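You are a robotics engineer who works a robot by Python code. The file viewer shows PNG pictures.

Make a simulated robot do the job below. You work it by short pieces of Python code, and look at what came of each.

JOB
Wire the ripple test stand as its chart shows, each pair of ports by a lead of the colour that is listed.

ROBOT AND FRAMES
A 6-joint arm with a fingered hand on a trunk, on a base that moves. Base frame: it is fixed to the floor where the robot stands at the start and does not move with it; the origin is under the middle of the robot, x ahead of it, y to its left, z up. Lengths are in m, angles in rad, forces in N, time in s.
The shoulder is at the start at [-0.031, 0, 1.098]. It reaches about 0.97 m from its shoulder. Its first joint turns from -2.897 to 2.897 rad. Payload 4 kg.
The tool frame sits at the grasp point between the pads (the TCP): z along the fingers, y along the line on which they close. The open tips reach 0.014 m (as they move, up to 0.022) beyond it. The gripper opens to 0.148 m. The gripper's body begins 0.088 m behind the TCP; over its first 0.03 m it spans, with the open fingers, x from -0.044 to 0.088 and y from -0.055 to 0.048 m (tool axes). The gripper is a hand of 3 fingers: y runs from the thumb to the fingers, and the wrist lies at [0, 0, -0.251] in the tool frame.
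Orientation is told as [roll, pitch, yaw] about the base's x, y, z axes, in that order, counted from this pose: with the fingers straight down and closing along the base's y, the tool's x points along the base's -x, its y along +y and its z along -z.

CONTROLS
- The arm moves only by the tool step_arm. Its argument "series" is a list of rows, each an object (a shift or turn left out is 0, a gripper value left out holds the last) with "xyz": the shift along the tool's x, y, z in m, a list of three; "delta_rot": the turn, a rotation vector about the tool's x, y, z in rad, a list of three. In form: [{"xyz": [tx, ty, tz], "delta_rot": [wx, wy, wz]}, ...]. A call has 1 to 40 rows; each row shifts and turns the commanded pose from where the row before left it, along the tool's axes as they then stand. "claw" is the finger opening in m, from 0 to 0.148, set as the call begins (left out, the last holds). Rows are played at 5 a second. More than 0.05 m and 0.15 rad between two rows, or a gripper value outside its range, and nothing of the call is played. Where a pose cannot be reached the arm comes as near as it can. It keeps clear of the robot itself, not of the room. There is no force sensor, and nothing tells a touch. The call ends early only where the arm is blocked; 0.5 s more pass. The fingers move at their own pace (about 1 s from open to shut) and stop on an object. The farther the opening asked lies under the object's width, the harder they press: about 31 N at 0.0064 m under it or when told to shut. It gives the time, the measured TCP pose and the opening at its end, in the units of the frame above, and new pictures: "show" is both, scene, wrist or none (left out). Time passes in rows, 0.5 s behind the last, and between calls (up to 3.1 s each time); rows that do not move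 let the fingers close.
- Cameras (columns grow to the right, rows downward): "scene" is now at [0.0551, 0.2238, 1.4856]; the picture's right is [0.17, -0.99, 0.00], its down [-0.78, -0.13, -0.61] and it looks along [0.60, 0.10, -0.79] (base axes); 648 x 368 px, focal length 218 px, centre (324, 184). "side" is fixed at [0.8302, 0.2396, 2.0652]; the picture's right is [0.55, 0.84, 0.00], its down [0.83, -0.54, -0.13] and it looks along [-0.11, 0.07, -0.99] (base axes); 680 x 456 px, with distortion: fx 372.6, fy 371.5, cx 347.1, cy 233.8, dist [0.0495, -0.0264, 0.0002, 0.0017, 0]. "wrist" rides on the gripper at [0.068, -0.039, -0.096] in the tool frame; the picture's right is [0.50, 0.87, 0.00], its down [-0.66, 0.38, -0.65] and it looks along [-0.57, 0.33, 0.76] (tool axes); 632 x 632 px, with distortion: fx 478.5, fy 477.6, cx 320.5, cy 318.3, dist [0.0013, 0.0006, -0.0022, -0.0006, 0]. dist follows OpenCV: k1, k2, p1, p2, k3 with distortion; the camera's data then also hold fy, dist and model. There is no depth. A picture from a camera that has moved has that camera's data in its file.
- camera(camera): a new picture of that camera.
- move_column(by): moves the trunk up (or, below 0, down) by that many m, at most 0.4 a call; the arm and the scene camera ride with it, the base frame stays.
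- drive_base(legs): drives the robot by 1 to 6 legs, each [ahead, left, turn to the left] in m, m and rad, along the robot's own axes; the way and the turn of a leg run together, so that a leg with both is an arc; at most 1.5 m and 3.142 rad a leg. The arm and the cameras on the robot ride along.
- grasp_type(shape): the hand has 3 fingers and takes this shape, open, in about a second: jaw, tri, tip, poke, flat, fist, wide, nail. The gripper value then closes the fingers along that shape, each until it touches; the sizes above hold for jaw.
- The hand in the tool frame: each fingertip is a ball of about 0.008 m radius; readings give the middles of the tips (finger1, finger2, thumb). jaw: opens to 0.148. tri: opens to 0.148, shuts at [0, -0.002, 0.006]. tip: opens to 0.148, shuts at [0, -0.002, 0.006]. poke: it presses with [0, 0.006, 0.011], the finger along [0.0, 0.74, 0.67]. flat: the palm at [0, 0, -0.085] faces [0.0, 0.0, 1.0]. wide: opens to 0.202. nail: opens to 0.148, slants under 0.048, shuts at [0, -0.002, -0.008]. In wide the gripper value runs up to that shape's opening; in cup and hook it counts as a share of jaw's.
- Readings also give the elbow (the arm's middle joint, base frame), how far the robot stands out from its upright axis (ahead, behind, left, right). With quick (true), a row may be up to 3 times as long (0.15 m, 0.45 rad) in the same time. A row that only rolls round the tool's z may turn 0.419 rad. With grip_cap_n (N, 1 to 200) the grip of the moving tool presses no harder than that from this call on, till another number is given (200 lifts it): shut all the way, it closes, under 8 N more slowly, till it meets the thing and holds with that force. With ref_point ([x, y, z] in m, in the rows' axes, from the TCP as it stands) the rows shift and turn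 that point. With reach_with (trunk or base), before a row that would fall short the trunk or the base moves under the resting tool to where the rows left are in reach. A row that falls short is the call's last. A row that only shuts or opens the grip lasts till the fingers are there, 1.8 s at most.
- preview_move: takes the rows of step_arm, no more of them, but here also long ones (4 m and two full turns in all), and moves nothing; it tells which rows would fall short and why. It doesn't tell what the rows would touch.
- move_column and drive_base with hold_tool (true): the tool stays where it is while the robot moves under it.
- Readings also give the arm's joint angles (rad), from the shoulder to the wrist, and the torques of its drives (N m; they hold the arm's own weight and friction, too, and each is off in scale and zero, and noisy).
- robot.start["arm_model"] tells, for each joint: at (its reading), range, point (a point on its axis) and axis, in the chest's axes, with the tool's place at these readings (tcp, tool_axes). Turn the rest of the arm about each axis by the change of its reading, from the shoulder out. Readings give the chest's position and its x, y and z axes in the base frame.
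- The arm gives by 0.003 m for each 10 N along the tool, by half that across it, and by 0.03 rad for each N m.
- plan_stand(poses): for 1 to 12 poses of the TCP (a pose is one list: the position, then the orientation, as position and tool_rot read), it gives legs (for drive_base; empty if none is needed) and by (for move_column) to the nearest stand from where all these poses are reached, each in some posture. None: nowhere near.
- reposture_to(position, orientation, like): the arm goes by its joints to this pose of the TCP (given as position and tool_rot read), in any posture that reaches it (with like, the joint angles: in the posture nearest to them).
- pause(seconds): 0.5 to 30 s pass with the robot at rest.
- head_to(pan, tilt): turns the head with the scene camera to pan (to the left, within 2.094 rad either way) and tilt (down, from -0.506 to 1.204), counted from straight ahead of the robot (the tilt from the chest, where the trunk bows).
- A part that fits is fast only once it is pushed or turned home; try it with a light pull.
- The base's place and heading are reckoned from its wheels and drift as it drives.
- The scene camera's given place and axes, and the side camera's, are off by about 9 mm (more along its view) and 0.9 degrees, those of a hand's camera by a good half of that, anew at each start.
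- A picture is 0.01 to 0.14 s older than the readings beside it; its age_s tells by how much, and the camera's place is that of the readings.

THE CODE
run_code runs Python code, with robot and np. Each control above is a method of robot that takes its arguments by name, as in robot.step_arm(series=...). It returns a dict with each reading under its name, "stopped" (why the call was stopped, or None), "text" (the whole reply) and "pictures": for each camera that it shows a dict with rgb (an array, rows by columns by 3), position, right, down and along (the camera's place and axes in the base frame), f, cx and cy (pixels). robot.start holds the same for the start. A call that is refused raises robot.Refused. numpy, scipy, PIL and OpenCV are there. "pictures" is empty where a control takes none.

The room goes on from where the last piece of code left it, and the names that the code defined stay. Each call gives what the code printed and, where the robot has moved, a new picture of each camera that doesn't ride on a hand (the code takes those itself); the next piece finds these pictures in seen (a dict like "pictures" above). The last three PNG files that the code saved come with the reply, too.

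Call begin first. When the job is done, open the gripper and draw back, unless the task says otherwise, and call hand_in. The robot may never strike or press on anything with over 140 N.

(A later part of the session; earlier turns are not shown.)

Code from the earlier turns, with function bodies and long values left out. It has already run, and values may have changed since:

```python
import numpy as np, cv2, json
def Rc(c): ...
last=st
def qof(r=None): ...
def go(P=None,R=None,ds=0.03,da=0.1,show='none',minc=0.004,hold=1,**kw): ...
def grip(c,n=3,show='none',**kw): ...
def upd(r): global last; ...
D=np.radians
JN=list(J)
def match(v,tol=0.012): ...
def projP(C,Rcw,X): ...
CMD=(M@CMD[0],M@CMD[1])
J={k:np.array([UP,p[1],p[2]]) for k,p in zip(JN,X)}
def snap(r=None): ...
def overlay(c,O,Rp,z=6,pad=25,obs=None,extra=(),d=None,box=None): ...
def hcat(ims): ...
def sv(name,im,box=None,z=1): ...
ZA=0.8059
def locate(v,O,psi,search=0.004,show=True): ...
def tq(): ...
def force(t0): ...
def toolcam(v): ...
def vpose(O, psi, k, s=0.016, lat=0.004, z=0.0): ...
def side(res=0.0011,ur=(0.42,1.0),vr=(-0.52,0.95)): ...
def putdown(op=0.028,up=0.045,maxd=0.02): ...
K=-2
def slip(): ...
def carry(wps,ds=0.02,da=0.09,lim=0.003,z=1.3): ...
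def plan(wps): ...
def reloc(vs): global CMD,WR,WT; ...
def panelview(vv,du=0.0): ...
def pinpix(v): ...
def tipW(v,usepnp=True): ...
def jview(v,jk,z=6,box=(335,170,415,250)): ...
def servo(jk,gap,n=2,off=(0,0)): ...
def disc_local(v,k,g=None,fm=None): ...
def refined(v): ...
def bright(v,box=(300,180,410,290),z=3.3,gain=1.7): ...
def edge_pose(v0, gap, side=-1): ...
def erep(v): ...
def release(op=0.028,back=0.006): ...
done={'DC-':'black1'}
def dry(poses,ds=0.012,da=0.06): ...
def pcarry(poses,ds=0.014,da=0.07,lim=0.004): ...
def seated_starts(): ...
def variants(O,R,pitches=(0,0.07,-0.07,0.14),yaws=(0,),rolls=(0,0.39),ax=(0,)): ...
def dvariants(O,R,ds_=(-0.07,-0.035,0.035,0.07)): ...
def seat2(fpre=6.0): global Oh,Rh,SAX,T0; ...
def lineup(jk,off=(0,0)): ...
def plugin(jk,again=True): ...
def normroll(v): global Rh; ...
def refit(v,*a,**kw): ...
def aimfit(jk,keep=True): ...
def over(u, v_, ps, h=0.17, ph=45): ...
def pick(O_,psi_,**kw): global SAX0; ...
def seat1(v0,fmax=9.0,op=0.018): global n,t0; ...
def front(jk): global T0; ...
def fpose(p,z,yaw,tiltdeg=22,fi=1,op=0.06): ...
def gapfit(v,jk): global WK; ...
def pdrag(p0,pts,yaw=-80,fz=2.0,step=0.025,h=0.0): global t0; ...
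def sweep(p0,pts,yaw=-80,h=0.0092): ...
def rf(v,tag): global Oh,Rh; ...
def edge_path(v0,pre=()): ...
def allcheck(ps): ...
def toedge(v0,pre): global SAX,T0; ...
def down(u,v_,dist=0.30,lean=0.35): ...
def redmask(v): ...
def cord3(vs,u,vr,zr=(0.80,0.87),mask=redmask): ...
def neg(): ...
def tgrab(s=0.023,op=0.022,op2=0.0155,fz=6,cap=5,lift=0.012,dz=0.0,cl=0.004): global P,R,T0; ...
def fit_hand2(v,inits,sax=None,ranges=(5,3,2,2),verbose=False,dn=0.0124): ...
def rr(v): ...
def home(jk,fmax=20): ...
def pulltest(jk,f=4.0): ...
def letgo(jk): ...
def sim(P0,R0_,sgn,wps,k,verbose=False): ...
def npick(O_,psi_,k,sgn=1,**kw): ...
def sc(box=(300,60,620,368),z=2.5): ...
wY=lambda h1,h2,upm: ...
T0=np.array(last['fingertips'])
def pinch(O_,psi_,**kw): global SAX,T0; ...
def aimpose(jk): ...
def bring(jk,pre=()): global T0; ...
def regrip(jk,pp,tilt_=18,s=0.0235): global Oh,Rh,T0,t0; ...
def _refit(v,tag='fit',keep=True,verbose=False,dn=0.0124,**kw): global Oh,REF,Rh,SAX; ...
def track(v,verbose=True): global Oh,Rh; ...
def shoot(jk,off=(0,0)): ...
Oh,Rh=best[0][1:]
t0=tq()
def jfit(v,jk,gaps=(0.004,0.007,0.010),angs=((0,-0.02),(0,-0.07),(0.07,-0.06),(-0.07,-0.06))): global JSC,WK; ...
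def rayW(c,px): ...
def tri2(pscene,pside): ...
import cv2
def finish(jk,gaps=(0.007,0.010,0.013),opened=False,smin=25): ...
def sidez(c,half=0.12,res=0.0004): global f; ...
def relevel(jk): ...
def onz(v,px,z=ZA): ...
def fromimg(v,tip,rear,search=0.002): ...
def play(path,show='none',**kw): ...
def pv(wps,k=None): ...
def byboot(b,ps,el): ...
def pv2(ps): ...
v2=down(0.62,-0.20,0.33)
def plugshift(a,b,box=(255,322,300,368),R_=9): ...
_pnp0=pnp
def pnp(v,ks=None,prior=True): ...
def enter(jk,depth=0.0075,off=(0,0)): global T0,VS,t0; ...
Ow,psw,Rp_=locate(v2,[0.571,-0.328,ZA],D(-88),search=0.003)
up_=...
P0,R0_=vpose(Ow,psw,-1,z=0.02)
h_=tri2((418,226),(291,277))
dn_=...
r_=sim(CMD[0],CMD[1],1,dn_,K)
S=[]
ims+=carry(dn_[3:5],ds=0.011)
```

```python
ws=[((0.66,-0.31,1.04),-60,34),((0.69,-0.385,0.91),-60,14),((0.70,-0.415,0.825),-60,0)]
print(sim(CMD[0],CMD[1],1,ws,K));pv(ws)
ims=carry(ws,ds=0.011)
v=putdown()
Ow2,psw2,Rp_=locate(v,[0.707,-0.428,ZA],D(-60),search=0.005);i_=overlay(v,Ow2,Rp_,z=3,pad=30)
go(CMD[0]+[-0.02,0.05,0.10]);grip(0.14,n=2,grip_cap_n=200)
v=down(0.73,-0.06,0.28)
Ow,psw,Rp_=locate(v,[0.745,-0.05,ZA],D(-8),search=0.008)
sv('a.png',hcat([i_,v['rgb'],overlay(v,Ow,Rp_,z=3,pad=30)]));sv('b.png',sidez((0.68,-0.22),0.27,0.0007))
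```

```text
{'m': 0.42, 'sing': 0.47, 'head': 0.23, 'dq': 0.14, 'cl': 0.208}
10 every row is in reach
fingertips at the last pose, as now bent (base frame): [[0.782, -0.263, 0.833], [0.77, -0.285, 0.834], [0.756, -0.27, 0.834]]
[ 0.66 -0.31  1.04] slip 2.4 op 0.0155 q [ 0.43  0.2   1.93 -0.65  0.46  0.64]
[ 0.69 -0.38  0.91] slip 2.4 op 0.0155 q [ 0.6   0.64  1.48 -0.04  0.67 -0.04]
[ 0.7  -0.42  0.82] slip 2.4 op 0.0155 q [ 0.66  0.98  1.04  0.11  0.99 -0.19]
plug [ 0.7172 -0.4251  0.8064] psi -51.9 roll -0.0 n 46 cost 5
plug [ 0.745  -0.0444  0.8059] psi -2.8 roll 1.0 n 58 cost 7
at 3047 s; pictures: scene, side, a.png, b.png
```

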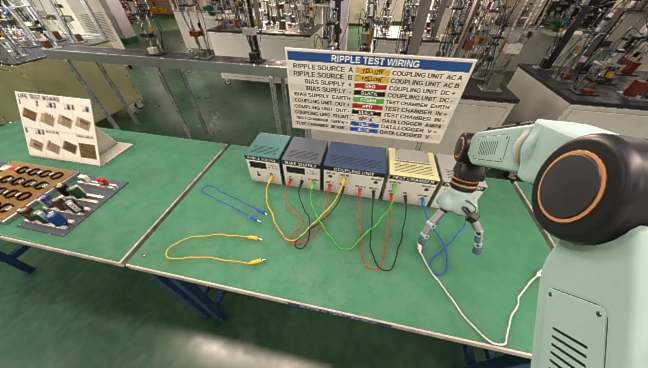

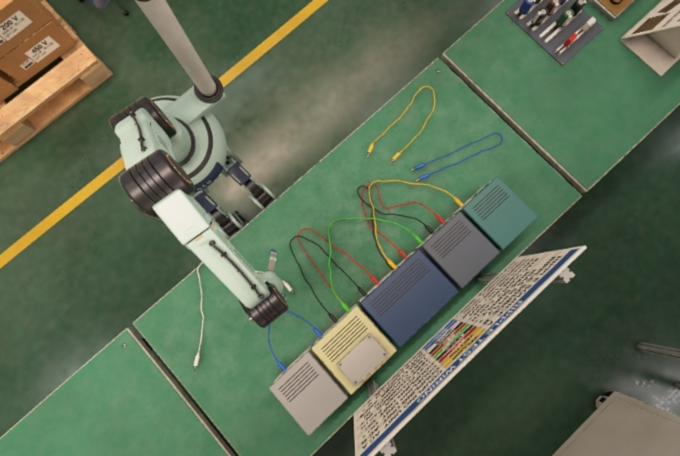

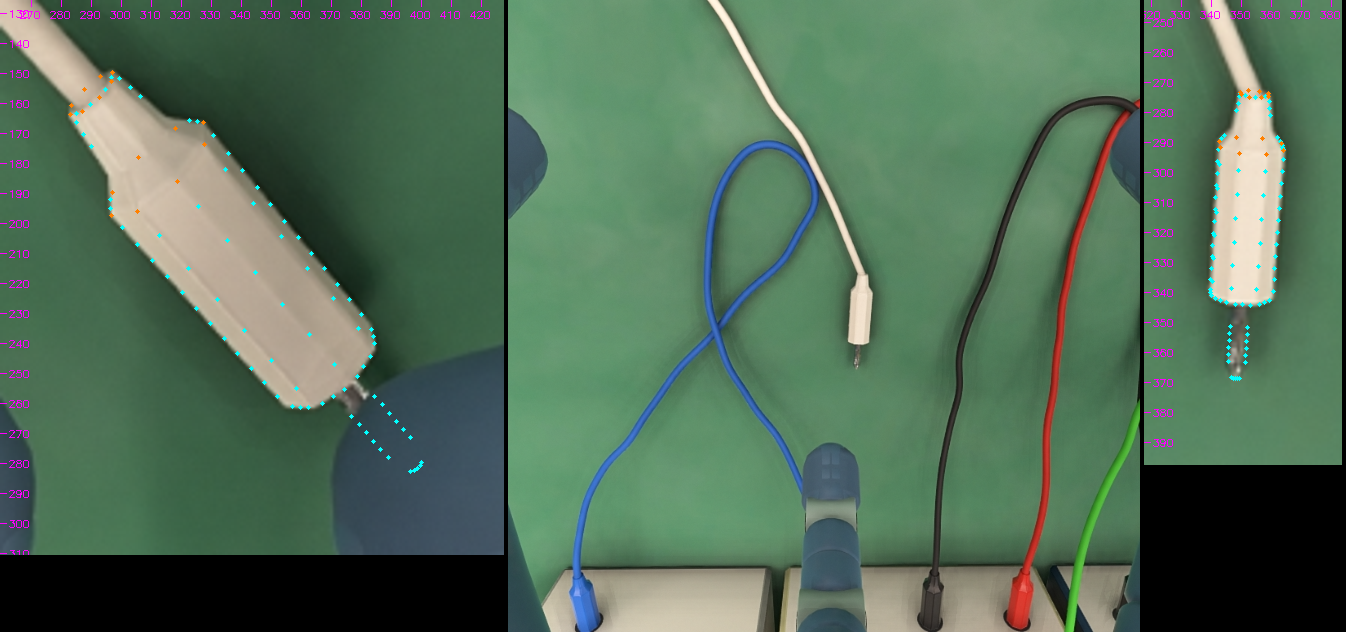

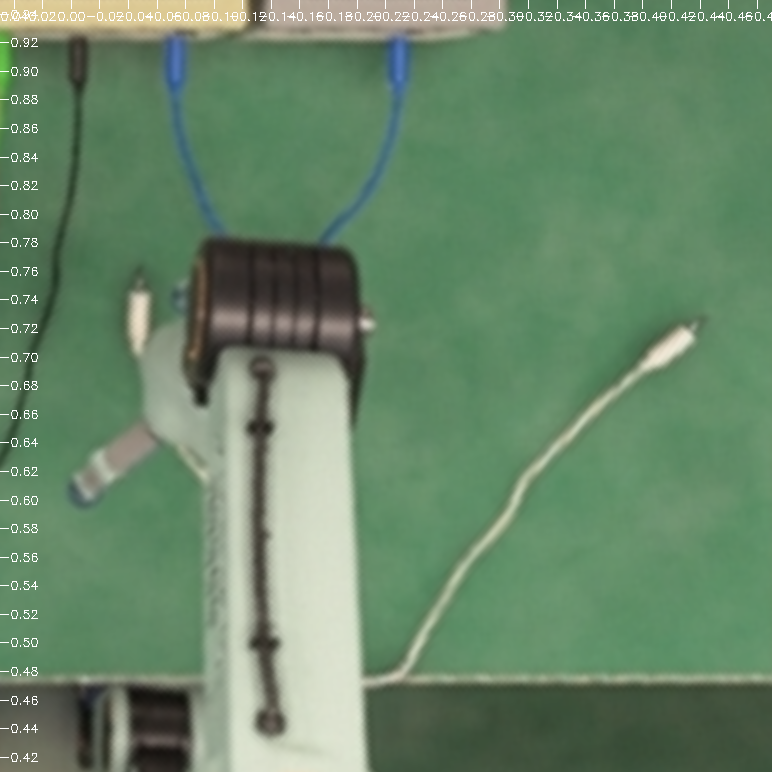

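```python
_match0=match
def match(v,*a,**k): return {kk:x for kk,x in _match0(v,*a,**k).items() if kk not in done}
neg();grip(0.14,n=2,grip_cap_n=200)
vs=[panelview(0.08),panelview(-0.06),panelview(-0.16)]
for v_ in vs:
    m_=match(v_,0.024);print({k:(np.array(x[:2])-projP(v_['position'],Rc(v_),np.array([J[k]]))[0]).round(1).tolist() for k,x in m_.items()})
reloc(vs)
sv('a.png',hcat([x['rgb'] for x in vs]))
```

```text
{'SH': [0.6, 2.1]}
{'S+': [0.6, 1.0], 'AMPS': [0.5, 1.0]}
{'S+': [0.7, 0.1], 'AMPS': [0.5, 0.1], 'V+': [0.5, -0.1]}
reloc [['SH'], ['S+', 'AMPS'], ['S+', 'AMPS', 'V+']] [ 0.3  0.5 -0.5 -1.5] rms 0.27 base [ 0.208 -0.008 -0.002]
at 3060 s; pictures: scene, side, a.png
```

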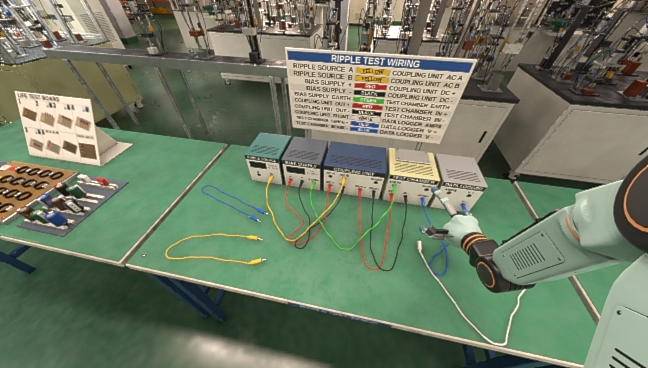

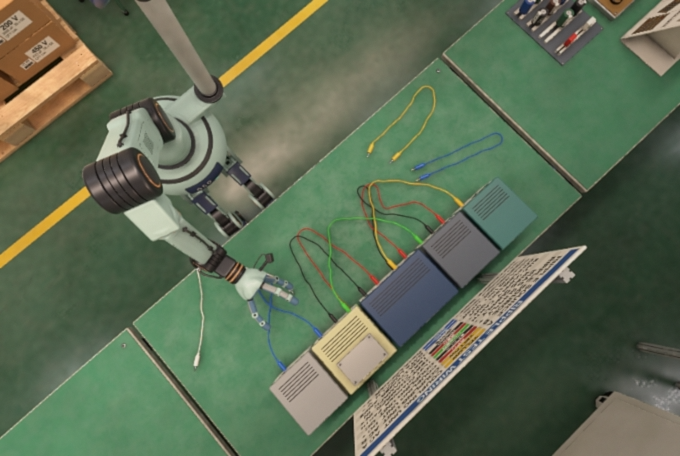

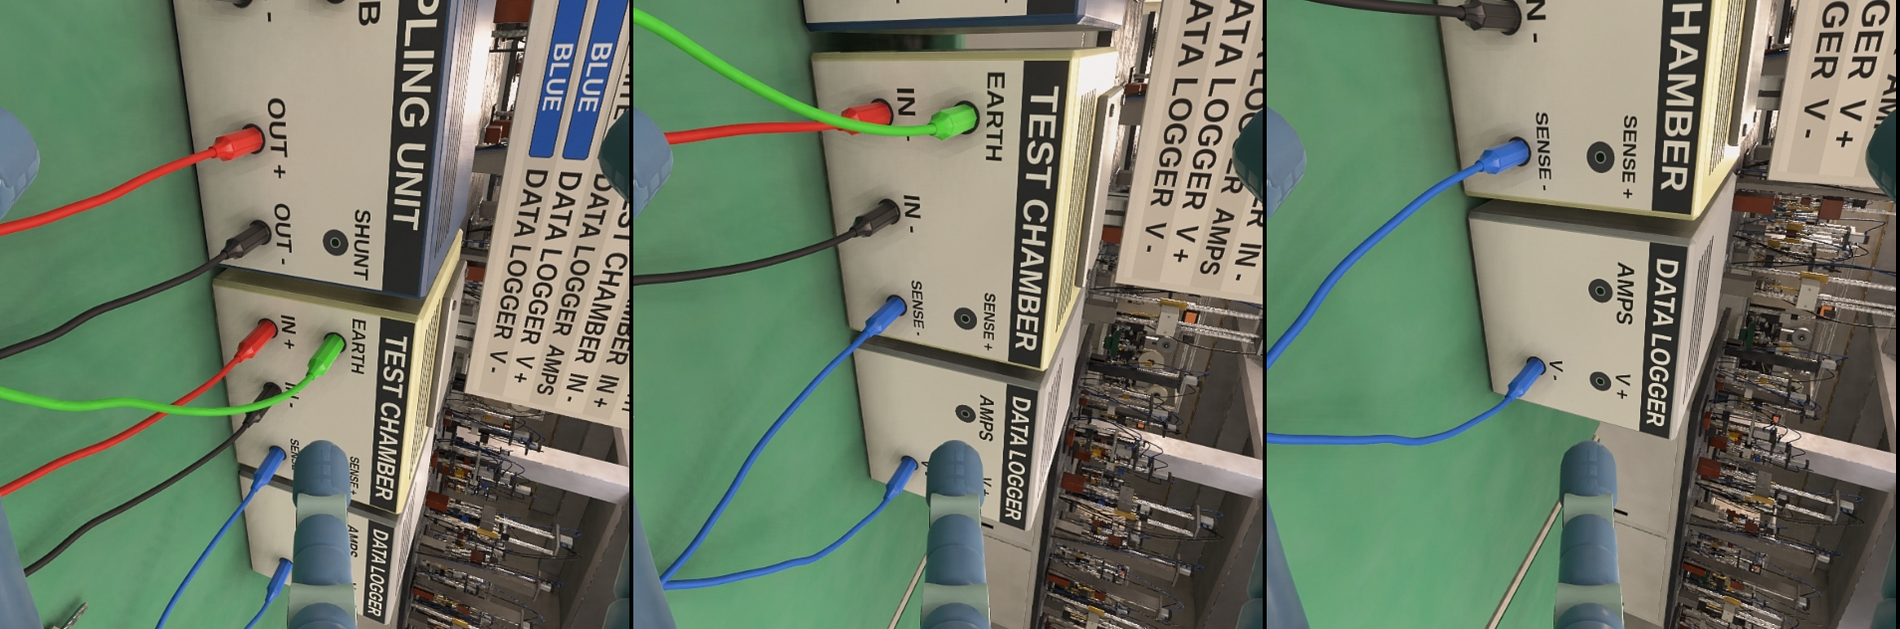

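```python
import inspect
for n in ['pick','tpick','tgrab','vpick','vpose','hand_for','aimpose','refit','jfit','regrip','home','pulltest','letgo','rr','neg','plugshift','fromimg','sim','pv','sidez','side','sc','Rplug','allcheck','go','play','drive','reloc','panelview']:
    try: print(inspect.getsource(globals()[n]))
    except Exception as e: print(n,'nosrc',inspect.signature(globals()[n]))
print(Ow2,np.degrees(psw2),Ow,np.degrees(psw))
```

```text
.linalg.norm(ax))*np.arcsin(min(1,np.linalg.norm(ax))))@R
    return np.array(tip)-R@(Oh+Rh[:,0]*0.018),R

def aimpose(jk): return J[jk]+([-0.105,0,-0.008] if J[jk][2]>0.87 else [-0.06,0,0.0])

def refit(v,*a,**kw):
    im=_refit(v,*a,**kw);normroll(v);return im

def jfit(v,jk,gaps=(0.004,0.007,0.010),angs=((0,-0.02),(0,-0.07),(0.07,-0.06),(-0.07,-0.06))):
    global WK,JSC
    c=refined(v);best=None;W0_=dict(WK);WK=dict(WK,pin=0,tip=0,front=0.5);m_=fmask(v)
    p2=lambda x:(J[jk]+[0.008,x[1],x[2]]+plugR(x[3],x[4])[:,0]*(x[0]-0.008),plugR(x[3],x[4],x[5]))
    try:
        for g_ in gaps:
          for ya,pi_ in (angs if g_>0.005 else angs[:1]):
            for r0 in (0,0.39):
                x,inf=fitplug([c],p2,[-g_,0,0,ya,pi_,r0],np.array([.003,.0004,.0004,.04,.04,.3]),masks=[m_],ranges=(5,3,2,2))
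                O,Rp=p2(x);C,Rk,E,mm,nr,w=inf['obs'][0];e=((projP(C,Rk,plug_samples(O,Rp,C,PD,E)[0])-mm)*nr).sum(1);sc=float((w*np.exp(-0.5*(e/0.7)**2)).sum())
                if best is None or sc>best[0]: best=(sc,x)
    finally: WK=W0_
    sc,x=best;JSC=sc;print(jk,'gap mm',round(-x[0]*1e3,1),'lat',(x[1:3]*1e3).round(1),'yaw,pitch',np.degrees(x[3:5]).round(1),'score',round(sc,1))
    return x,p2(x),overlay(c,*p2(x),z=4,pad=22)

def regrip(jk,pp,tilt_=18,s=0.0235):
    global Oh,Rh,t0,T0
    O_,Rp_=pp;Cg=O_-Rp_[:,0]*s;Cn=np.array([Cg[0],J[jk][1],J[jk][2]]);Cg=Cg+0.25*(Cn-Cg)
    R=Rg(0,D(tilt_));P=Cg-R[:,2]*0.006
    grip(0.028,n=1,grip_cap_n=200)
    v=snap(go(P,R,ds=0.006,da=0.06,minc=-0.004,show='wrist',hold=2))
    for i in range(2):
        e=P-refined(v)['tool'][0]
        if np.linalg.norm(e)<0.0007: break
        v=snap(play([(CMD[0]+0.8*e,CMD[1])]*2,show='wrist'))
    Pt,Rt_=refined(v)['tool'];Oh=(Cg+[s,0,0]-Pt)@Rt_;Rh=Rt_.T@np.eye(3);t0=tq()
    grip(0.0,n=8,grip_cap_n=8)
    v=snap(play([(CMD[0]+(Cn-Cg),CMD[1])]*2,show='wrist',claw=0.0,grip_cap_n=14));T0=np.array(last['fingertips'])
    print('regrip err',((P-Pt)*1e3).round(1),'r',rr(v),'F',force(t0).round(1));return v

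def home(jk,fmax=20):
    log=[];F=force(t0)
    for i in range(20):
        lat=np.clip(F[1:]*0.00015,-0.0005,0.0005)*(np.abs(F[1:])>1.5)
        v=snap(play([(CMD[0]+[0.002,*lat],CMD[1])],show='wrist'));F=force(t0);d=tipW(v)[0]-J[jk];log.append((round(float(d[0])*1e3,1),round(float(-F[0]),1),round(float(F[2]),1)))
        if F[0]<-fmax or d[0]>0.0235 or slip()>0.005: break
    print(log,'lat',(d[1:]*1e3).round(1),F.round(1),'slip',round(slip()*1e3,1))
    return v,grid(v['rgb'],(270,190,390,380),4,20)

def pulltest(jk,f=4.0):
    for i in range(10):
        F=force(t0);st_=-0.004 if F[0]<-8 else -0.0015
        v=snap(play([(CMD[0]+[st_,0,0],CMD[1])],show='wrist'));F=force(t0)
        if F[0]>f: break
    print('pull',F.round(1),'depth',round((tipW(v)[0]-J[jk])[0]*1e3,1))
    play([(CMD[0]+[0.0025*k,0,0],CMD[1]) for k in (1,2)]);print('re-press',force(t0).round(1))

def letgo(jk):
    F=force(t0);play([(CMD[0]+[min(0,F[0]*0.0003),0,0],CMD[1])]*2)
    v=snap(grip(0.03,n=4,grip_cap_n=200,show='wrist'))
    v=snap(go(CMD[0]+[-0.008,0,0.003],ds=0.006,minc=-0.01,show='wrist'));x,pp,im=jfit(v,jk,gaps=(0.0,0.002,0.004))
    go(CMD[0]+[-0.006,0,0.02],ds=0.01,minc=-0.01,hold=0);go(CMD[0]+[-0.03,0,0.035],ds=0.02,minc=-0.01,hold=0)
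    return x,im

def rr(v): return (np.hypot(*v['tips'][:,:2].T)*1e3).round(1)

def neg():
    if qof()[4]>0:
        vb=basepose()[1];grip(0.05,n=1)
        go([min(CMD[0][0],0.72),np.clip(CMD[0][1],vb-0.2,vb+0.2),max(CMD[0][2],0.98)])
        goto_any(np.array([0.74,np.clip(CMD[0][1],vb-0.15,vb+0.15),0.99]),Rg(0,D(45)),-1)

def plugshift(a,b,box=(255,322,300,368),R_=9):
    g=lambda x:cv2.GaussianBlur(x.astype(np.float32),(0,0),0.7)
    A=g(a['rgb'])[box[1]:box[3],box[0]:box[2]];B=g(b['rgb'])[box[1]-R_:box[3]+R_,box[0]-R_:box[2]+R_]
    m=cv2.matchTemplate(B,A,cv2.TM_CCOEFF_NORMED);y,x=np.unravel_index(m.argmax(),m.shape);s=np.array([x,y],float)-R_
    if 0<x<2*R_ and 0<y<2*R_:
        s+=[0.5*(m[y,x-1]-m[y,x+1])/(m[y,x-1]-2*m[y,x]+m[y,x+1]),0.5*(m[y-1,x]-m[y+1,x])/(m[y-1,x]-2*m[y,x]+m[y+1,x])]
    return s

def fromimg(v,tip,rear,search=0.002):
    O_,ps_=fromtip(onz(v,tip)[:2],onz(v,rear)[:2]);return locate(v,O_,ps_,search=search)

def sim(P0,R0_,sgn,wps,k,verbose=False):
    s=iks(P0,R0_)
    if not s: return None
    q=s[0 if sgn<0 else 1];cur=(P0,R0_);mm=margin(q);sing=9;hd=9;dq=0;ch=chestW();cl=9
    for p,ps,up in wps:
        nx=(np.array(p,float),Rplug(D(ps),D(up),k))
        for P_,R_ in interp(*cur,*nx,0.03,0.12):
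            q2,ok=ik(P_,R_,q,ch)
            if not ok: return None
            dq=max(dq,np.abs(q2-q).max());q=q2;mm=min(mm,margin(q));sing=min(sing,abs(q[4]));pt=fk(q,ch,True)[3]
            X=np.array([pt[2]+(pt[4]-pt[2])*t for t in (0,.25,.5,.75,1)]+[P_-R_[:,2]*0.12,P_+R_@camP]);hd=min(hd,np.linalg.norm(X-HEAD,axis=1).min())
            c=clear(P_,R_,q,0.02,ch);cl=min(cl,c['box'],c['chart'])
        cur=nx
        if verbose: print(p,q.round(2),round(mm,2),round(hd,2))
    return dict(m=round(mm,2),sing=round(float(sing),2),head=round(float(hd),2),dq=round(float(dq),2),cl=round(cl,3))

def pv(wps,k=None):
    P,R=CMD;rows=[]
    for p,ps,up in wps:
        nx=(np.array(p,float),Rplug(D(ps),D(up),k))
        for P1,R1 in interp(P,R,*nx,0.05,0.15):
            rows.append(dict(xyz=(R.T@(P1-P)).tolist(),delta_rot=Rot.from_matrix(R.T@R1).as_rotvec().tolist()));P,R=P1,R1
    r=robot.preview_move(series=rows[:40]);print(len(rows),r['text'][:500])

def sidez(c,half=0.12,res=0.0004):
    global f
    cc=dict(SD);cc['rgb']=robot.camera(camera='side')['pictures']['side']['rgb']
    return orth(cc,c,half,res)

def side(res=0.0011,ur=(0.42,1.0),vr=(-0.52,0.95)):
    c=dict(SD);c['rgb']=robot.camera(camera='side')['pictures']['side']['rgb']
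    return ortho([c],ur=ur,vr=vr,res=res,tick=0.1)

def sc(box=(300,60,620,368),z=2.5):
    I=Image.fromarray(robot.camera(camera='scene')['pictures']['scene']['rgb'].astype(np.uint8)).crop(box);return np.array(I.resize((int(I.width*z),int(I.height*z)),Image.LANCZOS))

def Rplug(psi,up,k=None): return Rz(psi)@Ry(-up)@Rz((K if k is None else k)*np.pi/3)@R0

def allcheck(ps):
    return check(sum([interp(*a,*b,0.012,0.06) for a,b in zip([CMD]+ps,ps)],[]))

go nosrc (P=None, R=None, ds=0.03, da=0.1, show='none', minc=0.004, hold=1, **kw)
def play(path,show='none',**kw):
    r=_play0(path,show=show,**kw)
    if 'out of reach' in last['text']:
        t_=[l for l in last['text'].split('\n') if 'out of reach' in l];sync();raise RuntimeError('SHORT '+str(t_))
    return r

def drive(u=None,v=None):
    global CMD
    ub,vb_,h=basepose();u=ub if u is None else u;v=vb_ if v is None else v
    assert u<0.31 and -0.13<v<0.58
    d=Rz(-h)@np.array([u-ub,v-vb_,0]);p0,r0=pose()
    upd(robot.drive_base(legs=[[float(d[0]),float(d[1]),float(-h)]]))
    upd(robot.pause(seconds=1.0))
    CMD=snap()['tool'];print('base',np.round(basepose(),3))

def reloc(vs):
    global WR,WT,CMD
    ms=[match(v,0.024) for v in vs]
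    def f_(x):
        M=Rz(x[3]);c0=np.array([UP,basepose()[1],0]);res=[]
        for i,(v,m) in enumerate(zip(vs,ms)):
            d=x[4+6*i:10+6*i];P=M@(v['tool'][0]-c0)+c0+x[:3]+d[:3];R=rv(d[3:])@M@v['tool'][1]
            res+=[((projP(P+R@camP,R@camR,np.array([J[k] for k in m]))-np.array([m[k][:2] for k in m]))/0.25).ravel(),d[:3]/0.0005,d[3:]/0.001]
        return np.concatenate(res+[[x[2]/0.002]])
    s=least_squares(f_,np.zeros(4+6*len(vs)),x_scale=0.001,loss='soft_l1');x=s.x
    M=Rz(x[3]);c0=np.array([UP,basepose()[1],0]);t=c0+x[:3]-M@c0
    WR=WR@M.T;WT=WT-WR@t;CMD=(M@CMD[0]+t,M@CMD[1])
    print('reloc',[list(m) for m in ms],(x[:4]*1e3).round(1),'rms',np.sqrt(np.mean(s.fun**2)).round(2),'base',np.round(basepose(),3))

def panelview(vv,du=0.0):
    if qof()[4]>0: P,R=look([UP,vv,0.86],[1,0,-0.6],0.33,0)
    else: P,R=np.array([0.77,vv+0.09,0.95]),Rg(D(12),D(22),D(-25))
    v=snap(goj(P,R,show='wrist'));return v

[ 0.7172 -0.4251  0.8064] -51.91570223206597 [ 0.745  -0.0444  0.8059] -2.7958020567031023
at 3060 s; pictures: none, as the robot has not moved
```

```python
sv('a.png',side())
```

```text
at 3060 s; pictures: a.png
```

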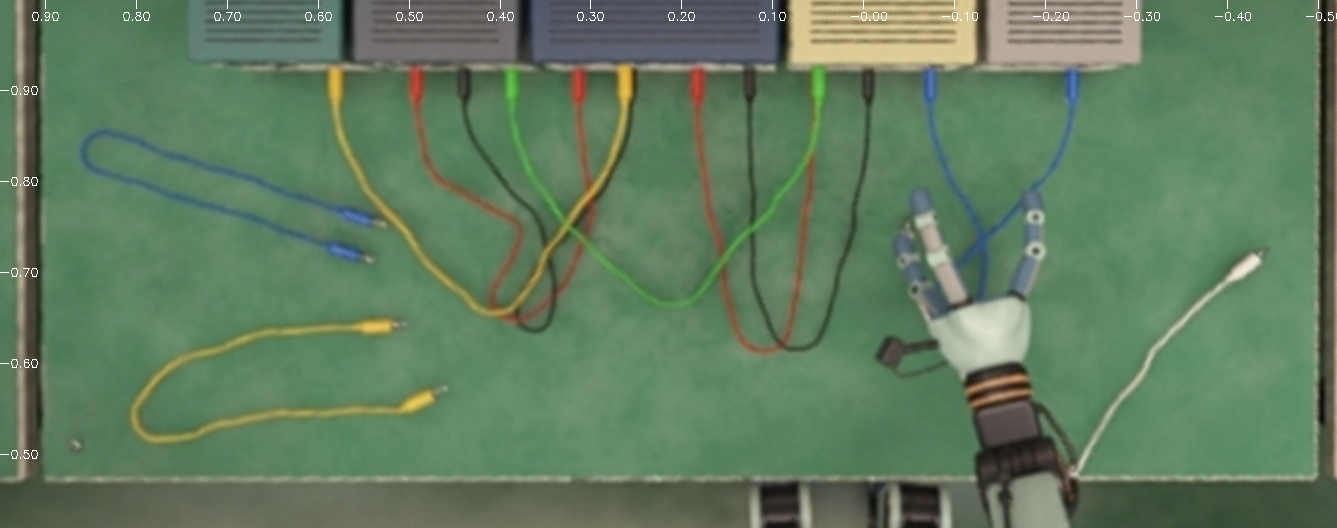

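```python
v,ims=pinch(Ow2,psw2,search=0.003)
sv('a.png',hcat(ims));print(Oh,Rh[:,0],last['opening'],qof().round(2))
```

```text
plug [ 0.717  -0.4253  0.8061] psi -51.7 roll -1.0 n 54 cost 7
down op 0.015 err [-0.5  0.7 -0.7] tq [1.38, -14.25, 1.04, 0.3, 0.18, 1.16, -0.13] [[-10.1, 0.2, 20.8], [-23.5, -13.5, 2.1], [-24.6, 12.5, 2.1]]
shut op 0.0109 err [-0.1  0.7 -2.7] tq [3.07, -13.91, 0.8, 0.26, 0.36, 1.11, -0.15] [[-18.5, 0.1, 12.2], [-21.6, -12.5, 1.7], [-23.5, 10.4, 2.0]]
r [ 5.6 13.7 11.5]
held op 0.0105 tip [12.   5.4 41.9] x [-2.1  0.8 -0.6 -1.6  1.5  1.6] world psi,elev [-50.1  -1.5] n 26 c 10.6 tips [[-16.5, -0.7, 16.2], [-22.8, -12.0, 2.8], [-23.1, 11.6, 3.3]]
SAX0 -20.8
r [ 7.6 14.7 13.9]
[0.0032 0.0009 0.0269] [0.4921 0.2518 0.8333] 0.0109 [ 0.52  0.8   1.9   0.45 -0.66  0.98]
at 3081 s; pictures: scene, side, a.png
```

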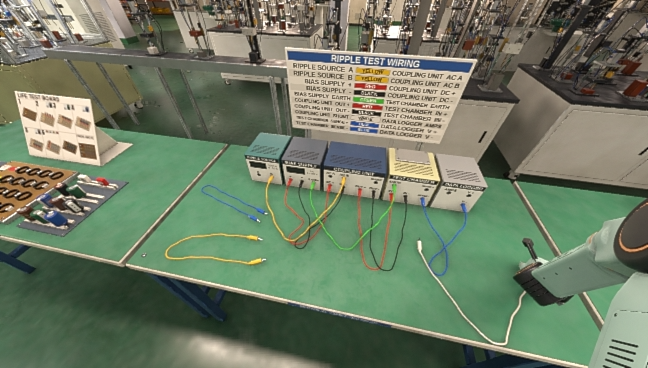

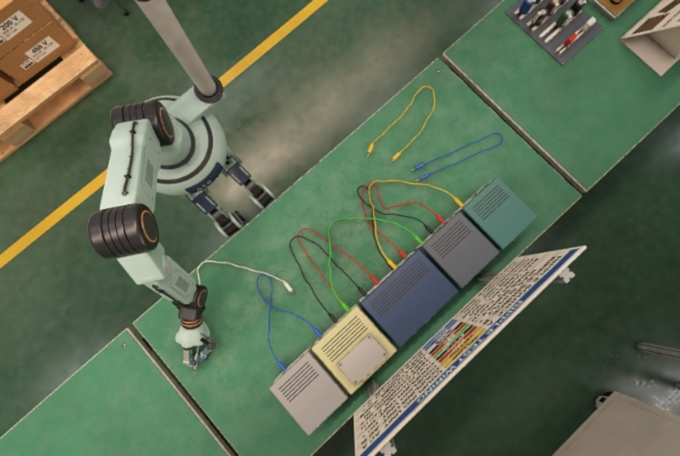

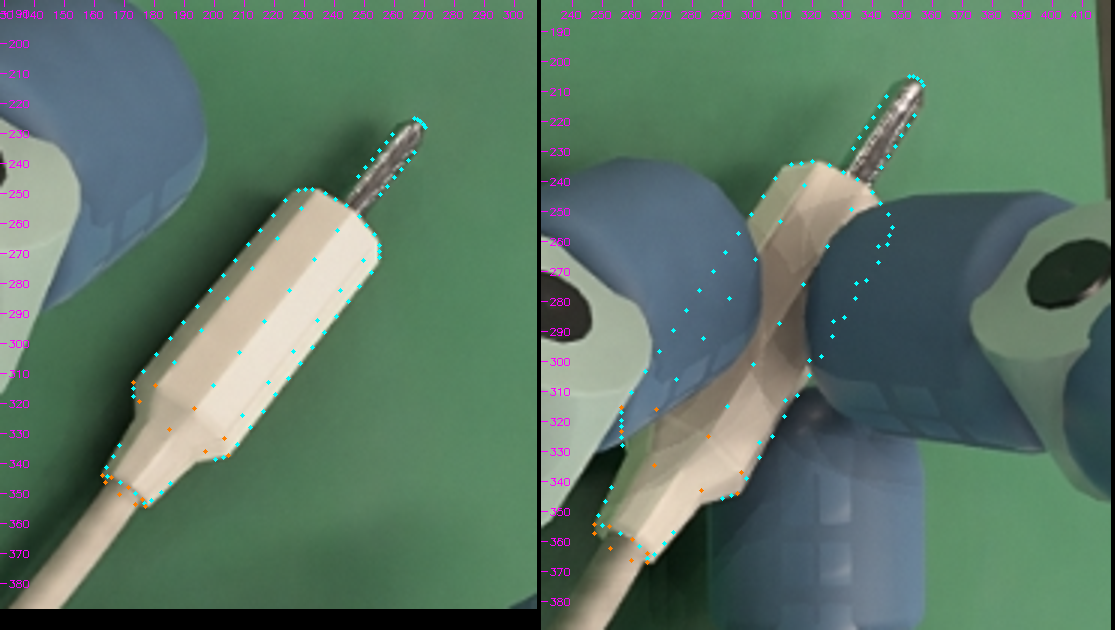

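```python
v,i=bring('AMPS',[([0.745,-0.435,0.845],-48),([0.78,-0.385,0.865],-36),([0.81,-0.30,0.88],-20),([0.82,-0.21,0.885],-8)])
i2=relevel('AMPS');sv('a.png',hcat([i,i2]));sv('b.png',side())
```

```text
{'ok': True, 'margin': 0.43, 'dq': 0.054, 'q': array([ 0.32,  0.56,  2.14, -0.4 , -0.72,  1.24]), 'sing': 0.61, 'table': 0.0203, 'box': 0.1231, 'chart': 0.3131}
[ 0.717 -0.404  0.857] r [ 7.6 12.9 13.9] 0.011
[ 0.746 -0.36   0.877] r [ 7.6 12.9 13.9] 0.0104
[ 0.77  -0.286  0.892] r [ 7.6 12.9 13.9] 0.0104
[ 0.778 -0.204  0.897] r [ 7.6 14.1 13.9] 0.0104
[ 0.775 -0.144  0.899] r [ 7.6 14.1 13.9] 0.0104
fit score 25.6 alt [] tip [13.5  6.1 41.4] tilt 36.5 world [0.9 3. ] tips [[-16.2, -1.0, 16.2], [-23.6, -12.0, 2.3], [-23.3, 11.9, 4.3]]
fit score 25.8 alt [] tip [13.7  6.2 41.3] tilt 37.0 world [0.4 0.5] tips [[-16.2, -1.1, 16.3], [-23.7, -11.9, 2.3], [-23.3, 12.0, 4.5]]
at 3088 s; pictures: scene, side, a.png, b.png
```

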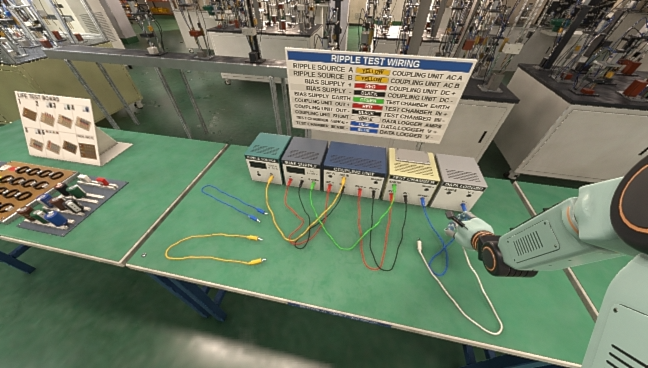

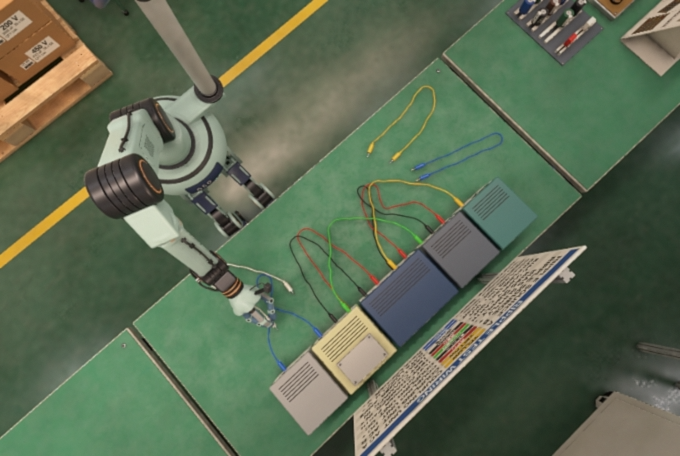

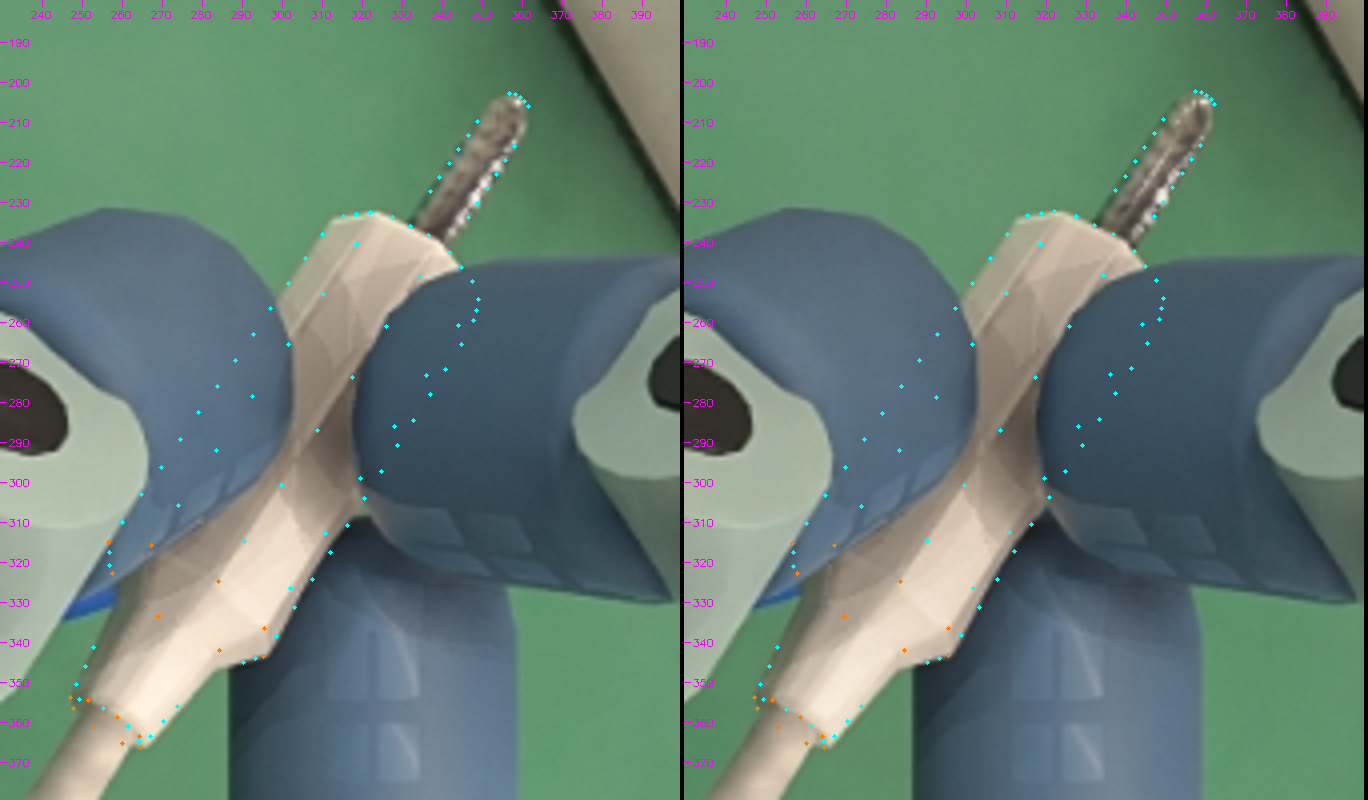

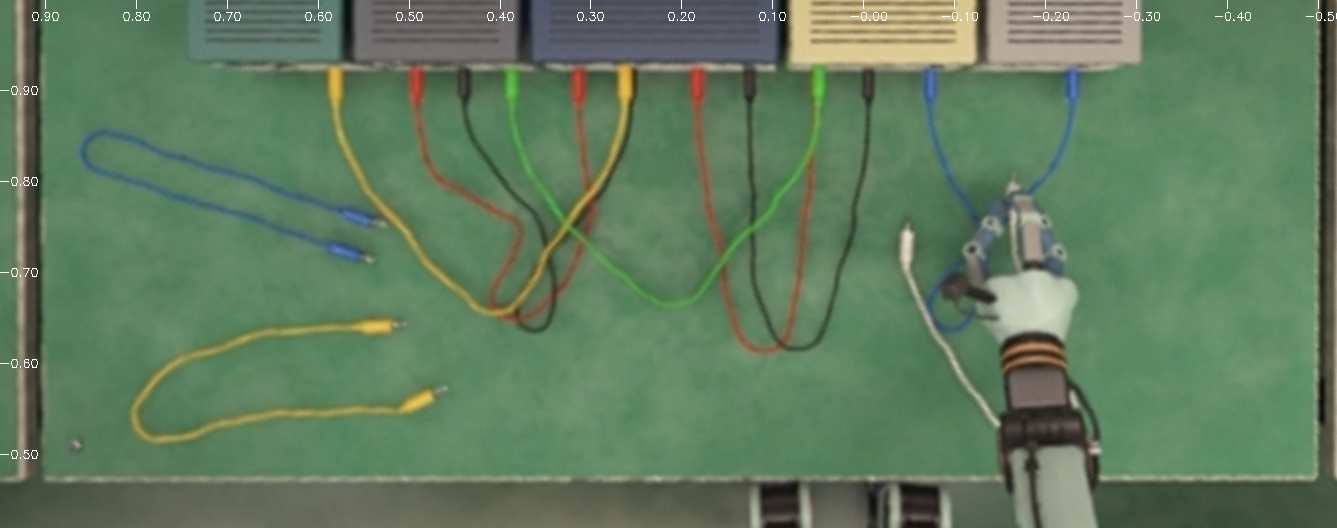

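```python
ok=shoot('AMPS',off=(0,0.15))
```

```text
track [-0.1  0.1  0.1]
[[-9.0, 0.3, -0.2, -0.2, 0.0, 0.0], [-6.8, -0.4, -0.7, -0.6, 0.0, 0.0], [-6.2, 0.1, 0.5, -0.8, 0.0, 0.0], [-3.9, -0.5, 0.7, 0.1, 0.0, 0.0], [-1.4, -0.3, -0.9, 0.3, 0.0, 0.0], [-1.6, -0.2, -0.8, -1.2, 0.0, 0.0], [-1.7, 0.3, 0.6, -0.4, 0.0, 0.0], [-1.7, 0.2, 0.8, 0.6, 0.0, 0.0], [-1.2, 0.5, 0.3, -2.2, 0.0, 0.0], [-0.5, 0.9, 0.5, 0.8, 0.0, -0.0], [-0.4, 0.1, -0.3, -1.0, 0.0, 0.0], [-0.3, 0.2, -0.4, -0.0, 0.0, 0.0], [0.9, -0.4, -0.4, -0.1, 0.0, 0.0], [2.6, -0.5, 0.8, -0.2, 0.0, 0.0], [3.8, -0.7, 0.4, 0.4, 0.0, 0.0], [4.8, -0.5, 1.0, 1.3, 0.0, 0.2], [6.1, -0.4, -0.2, 2.9, 0.0, 0.4], [6.5, 0.6, -0.4, 4.1, 0.9, 0.7], [7.9, -0.3, -1.1, 5.0, 1.2, 0.7]]
entered True
at 3101 s; pictures: scene, side, b.png, c.png
```

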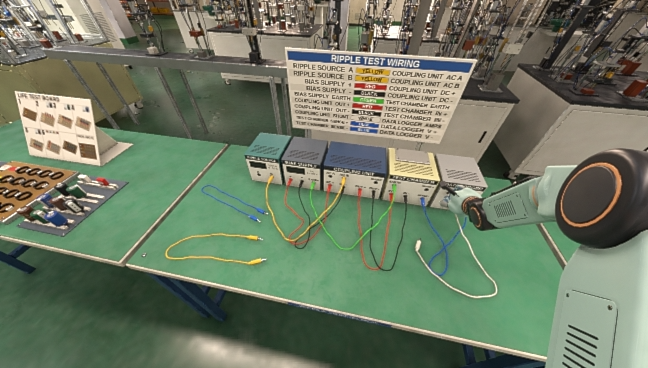

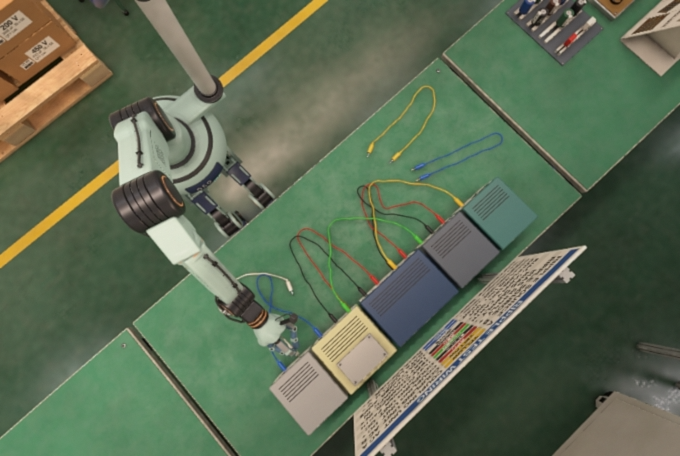

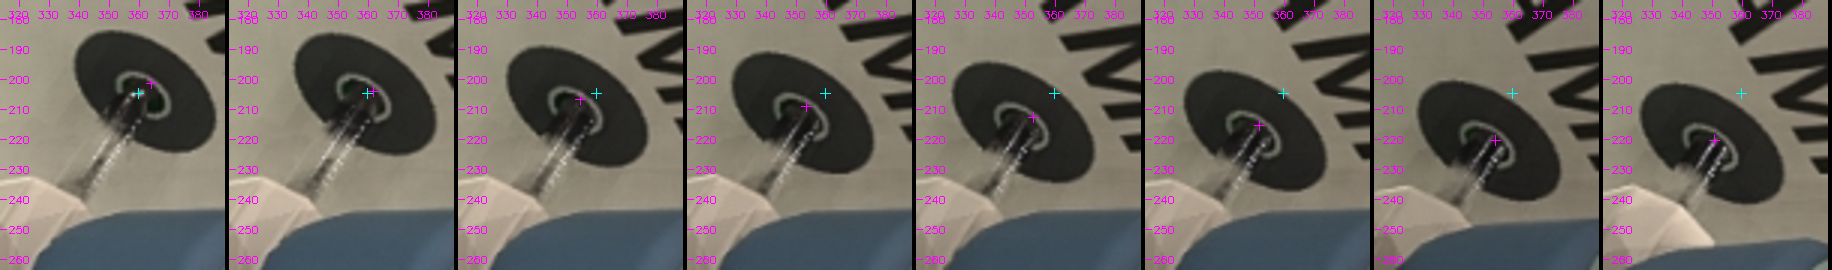

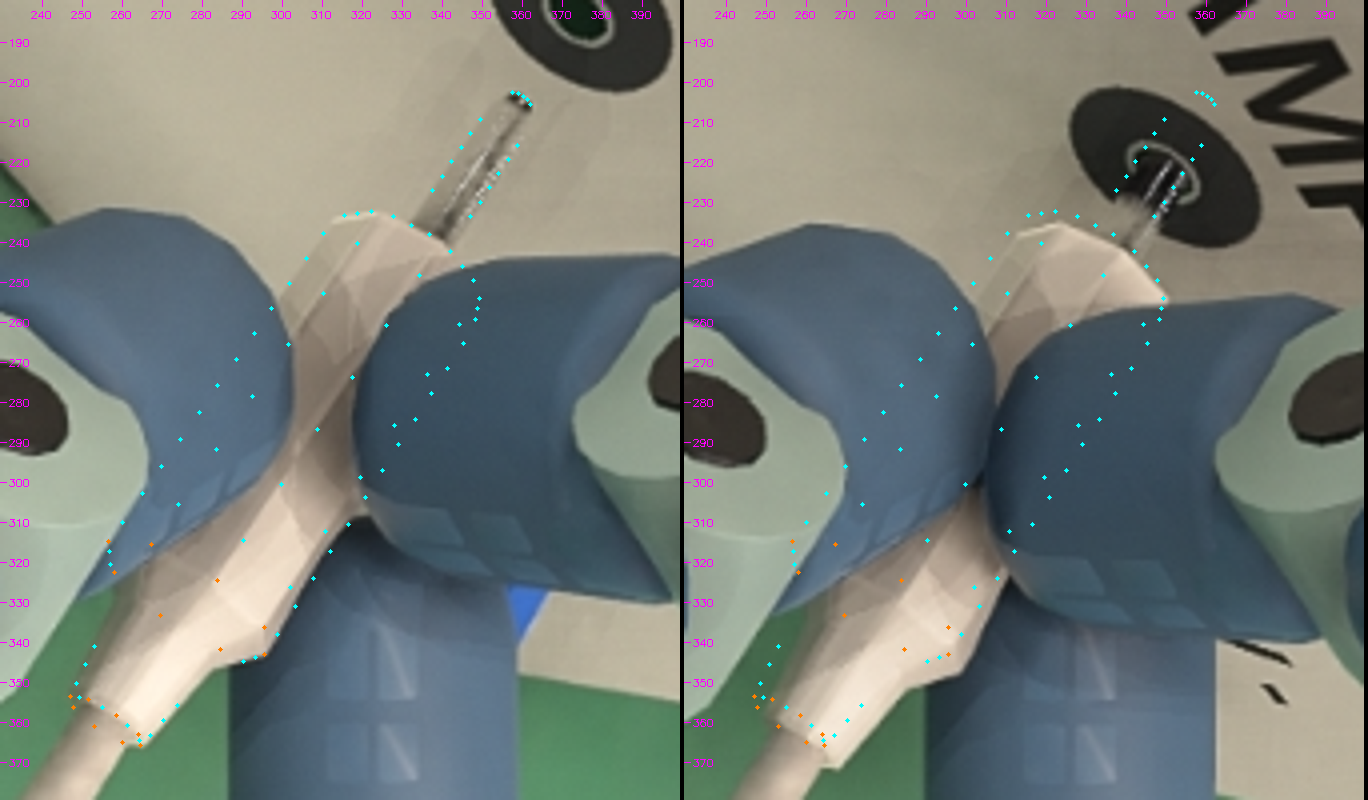

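```python
x=finish('AMPS')
```

```text
AMPS gap mm 12.0 lat [-0.   0.2] yaw,pitch [-0.8 -1.5] score 35.0
regrip err [-0.2  0.   0.4] r [11.8 12.9 10.3] F [0.4 0.7 1. ]
[(6.2, 1.0, 1.1), (7.8, 4.7, 1.0), (9.4, 6.0, 1.9), (12.4, 5.0, 1.6), (12.6, 5.9, 1.5), (13.8, 10.4, 2.3), (14.7, 11.0, 1.3), (18.3, 10.5, 2.0), (19.5, 10.2, 1.1), (19.9, 13.6, 2.2), (20.1, 18.3, 3.5), (20.9, 20.8, 1.9)] lat [0.9 1.6] [-20.8   2.2   1.9] slip 2.0
pull [ 5.4  0.3 -1.1] depth 19.3
re-press [-6.5  1.8  1.1]
AMPS gap mm 0.6 lat [0.  0.3] yaw,pitch [-0.1  0.7] score 41.2
at 3124 s; pictures: scene, side, a.png
```

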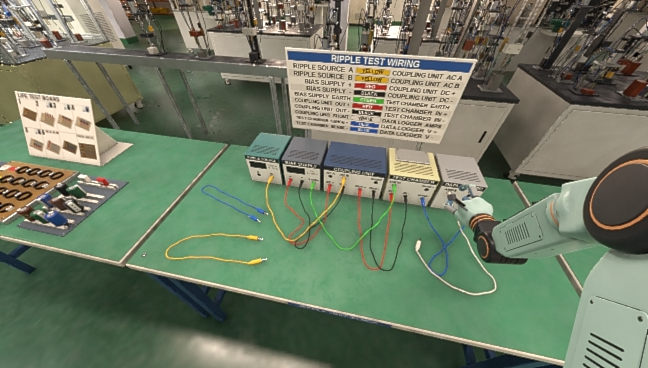

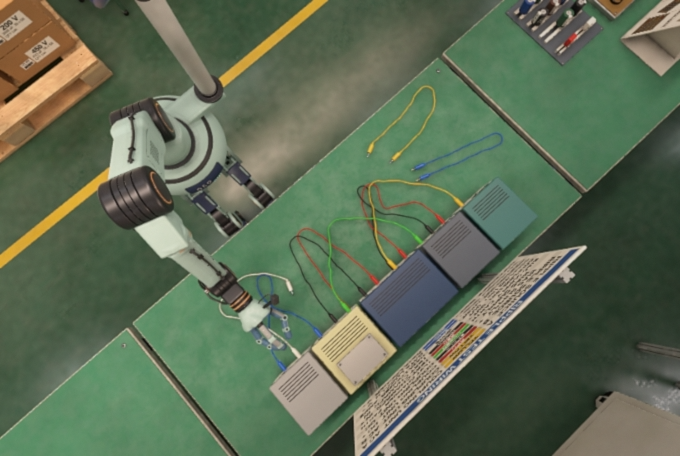

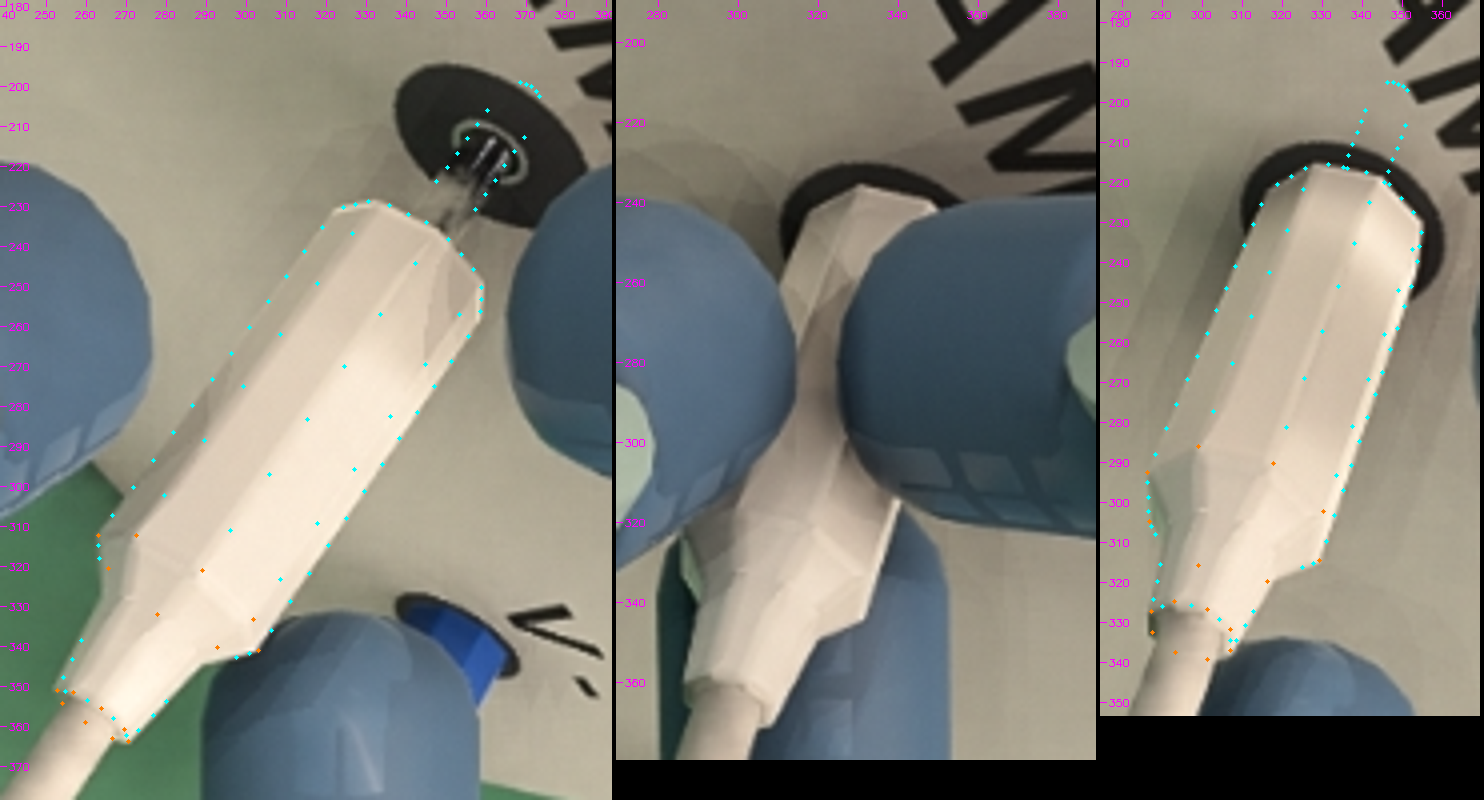

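```python
done['AMPS']='white'
v,ims=pinch(Ow,psw,search=0.004)
sv('a.png',hcat(ims));print(Oh,Rh[:,0],last['opening'],qof().round(2))
```

```text
plug [ 0.7449 -0.0445  0.8061] psi -19.1 roll -0.0 n 49 cost 6
down op 0.0145 err [ 0.8  0.8 -0.6] tq [-0.08, -12.87, 1.3, 0.97, -0.06, 1.18, -0.15] [[-9.5, 0.6, 20.4], [-22.2, -13.0, 2.4], [-22.7, 13.4, 2.1]]
shut op 0.0127 err [ 1.5  1.  -2. ] tq [1.33, -14.12, 0.71, 0.08, 0.42, 0.47, -0.21] [[-17.7, 1.7, 14.7], [-20.3, -11.9, 3.3], [-21.3, 11.3, 1.9]]
r [ 6.6 14.  11.5]
held op 0.0109 tip [11.6  7.1 39.1] x [-3.8 -0.8  0.9 -6.7  1.2 -1.3] world psi,elev [-20.5  -1.5] n 26 c 9.9 tips [[-14.7, -2.9, 15.0], [-20.9, -12.3, -0.0], [-21.5, 12.5, 3.3]]
SAX0 -19.0
r [ 8.2 13.6 14.9]
[0.0032 0.0018 0.0241] [0.4702 0.2969 0.8311] 0.0109 [-0.11  0.7   2.26  0.47 -0.93  1.01]
at 3141 s; pictures: scene, side, a.png
```

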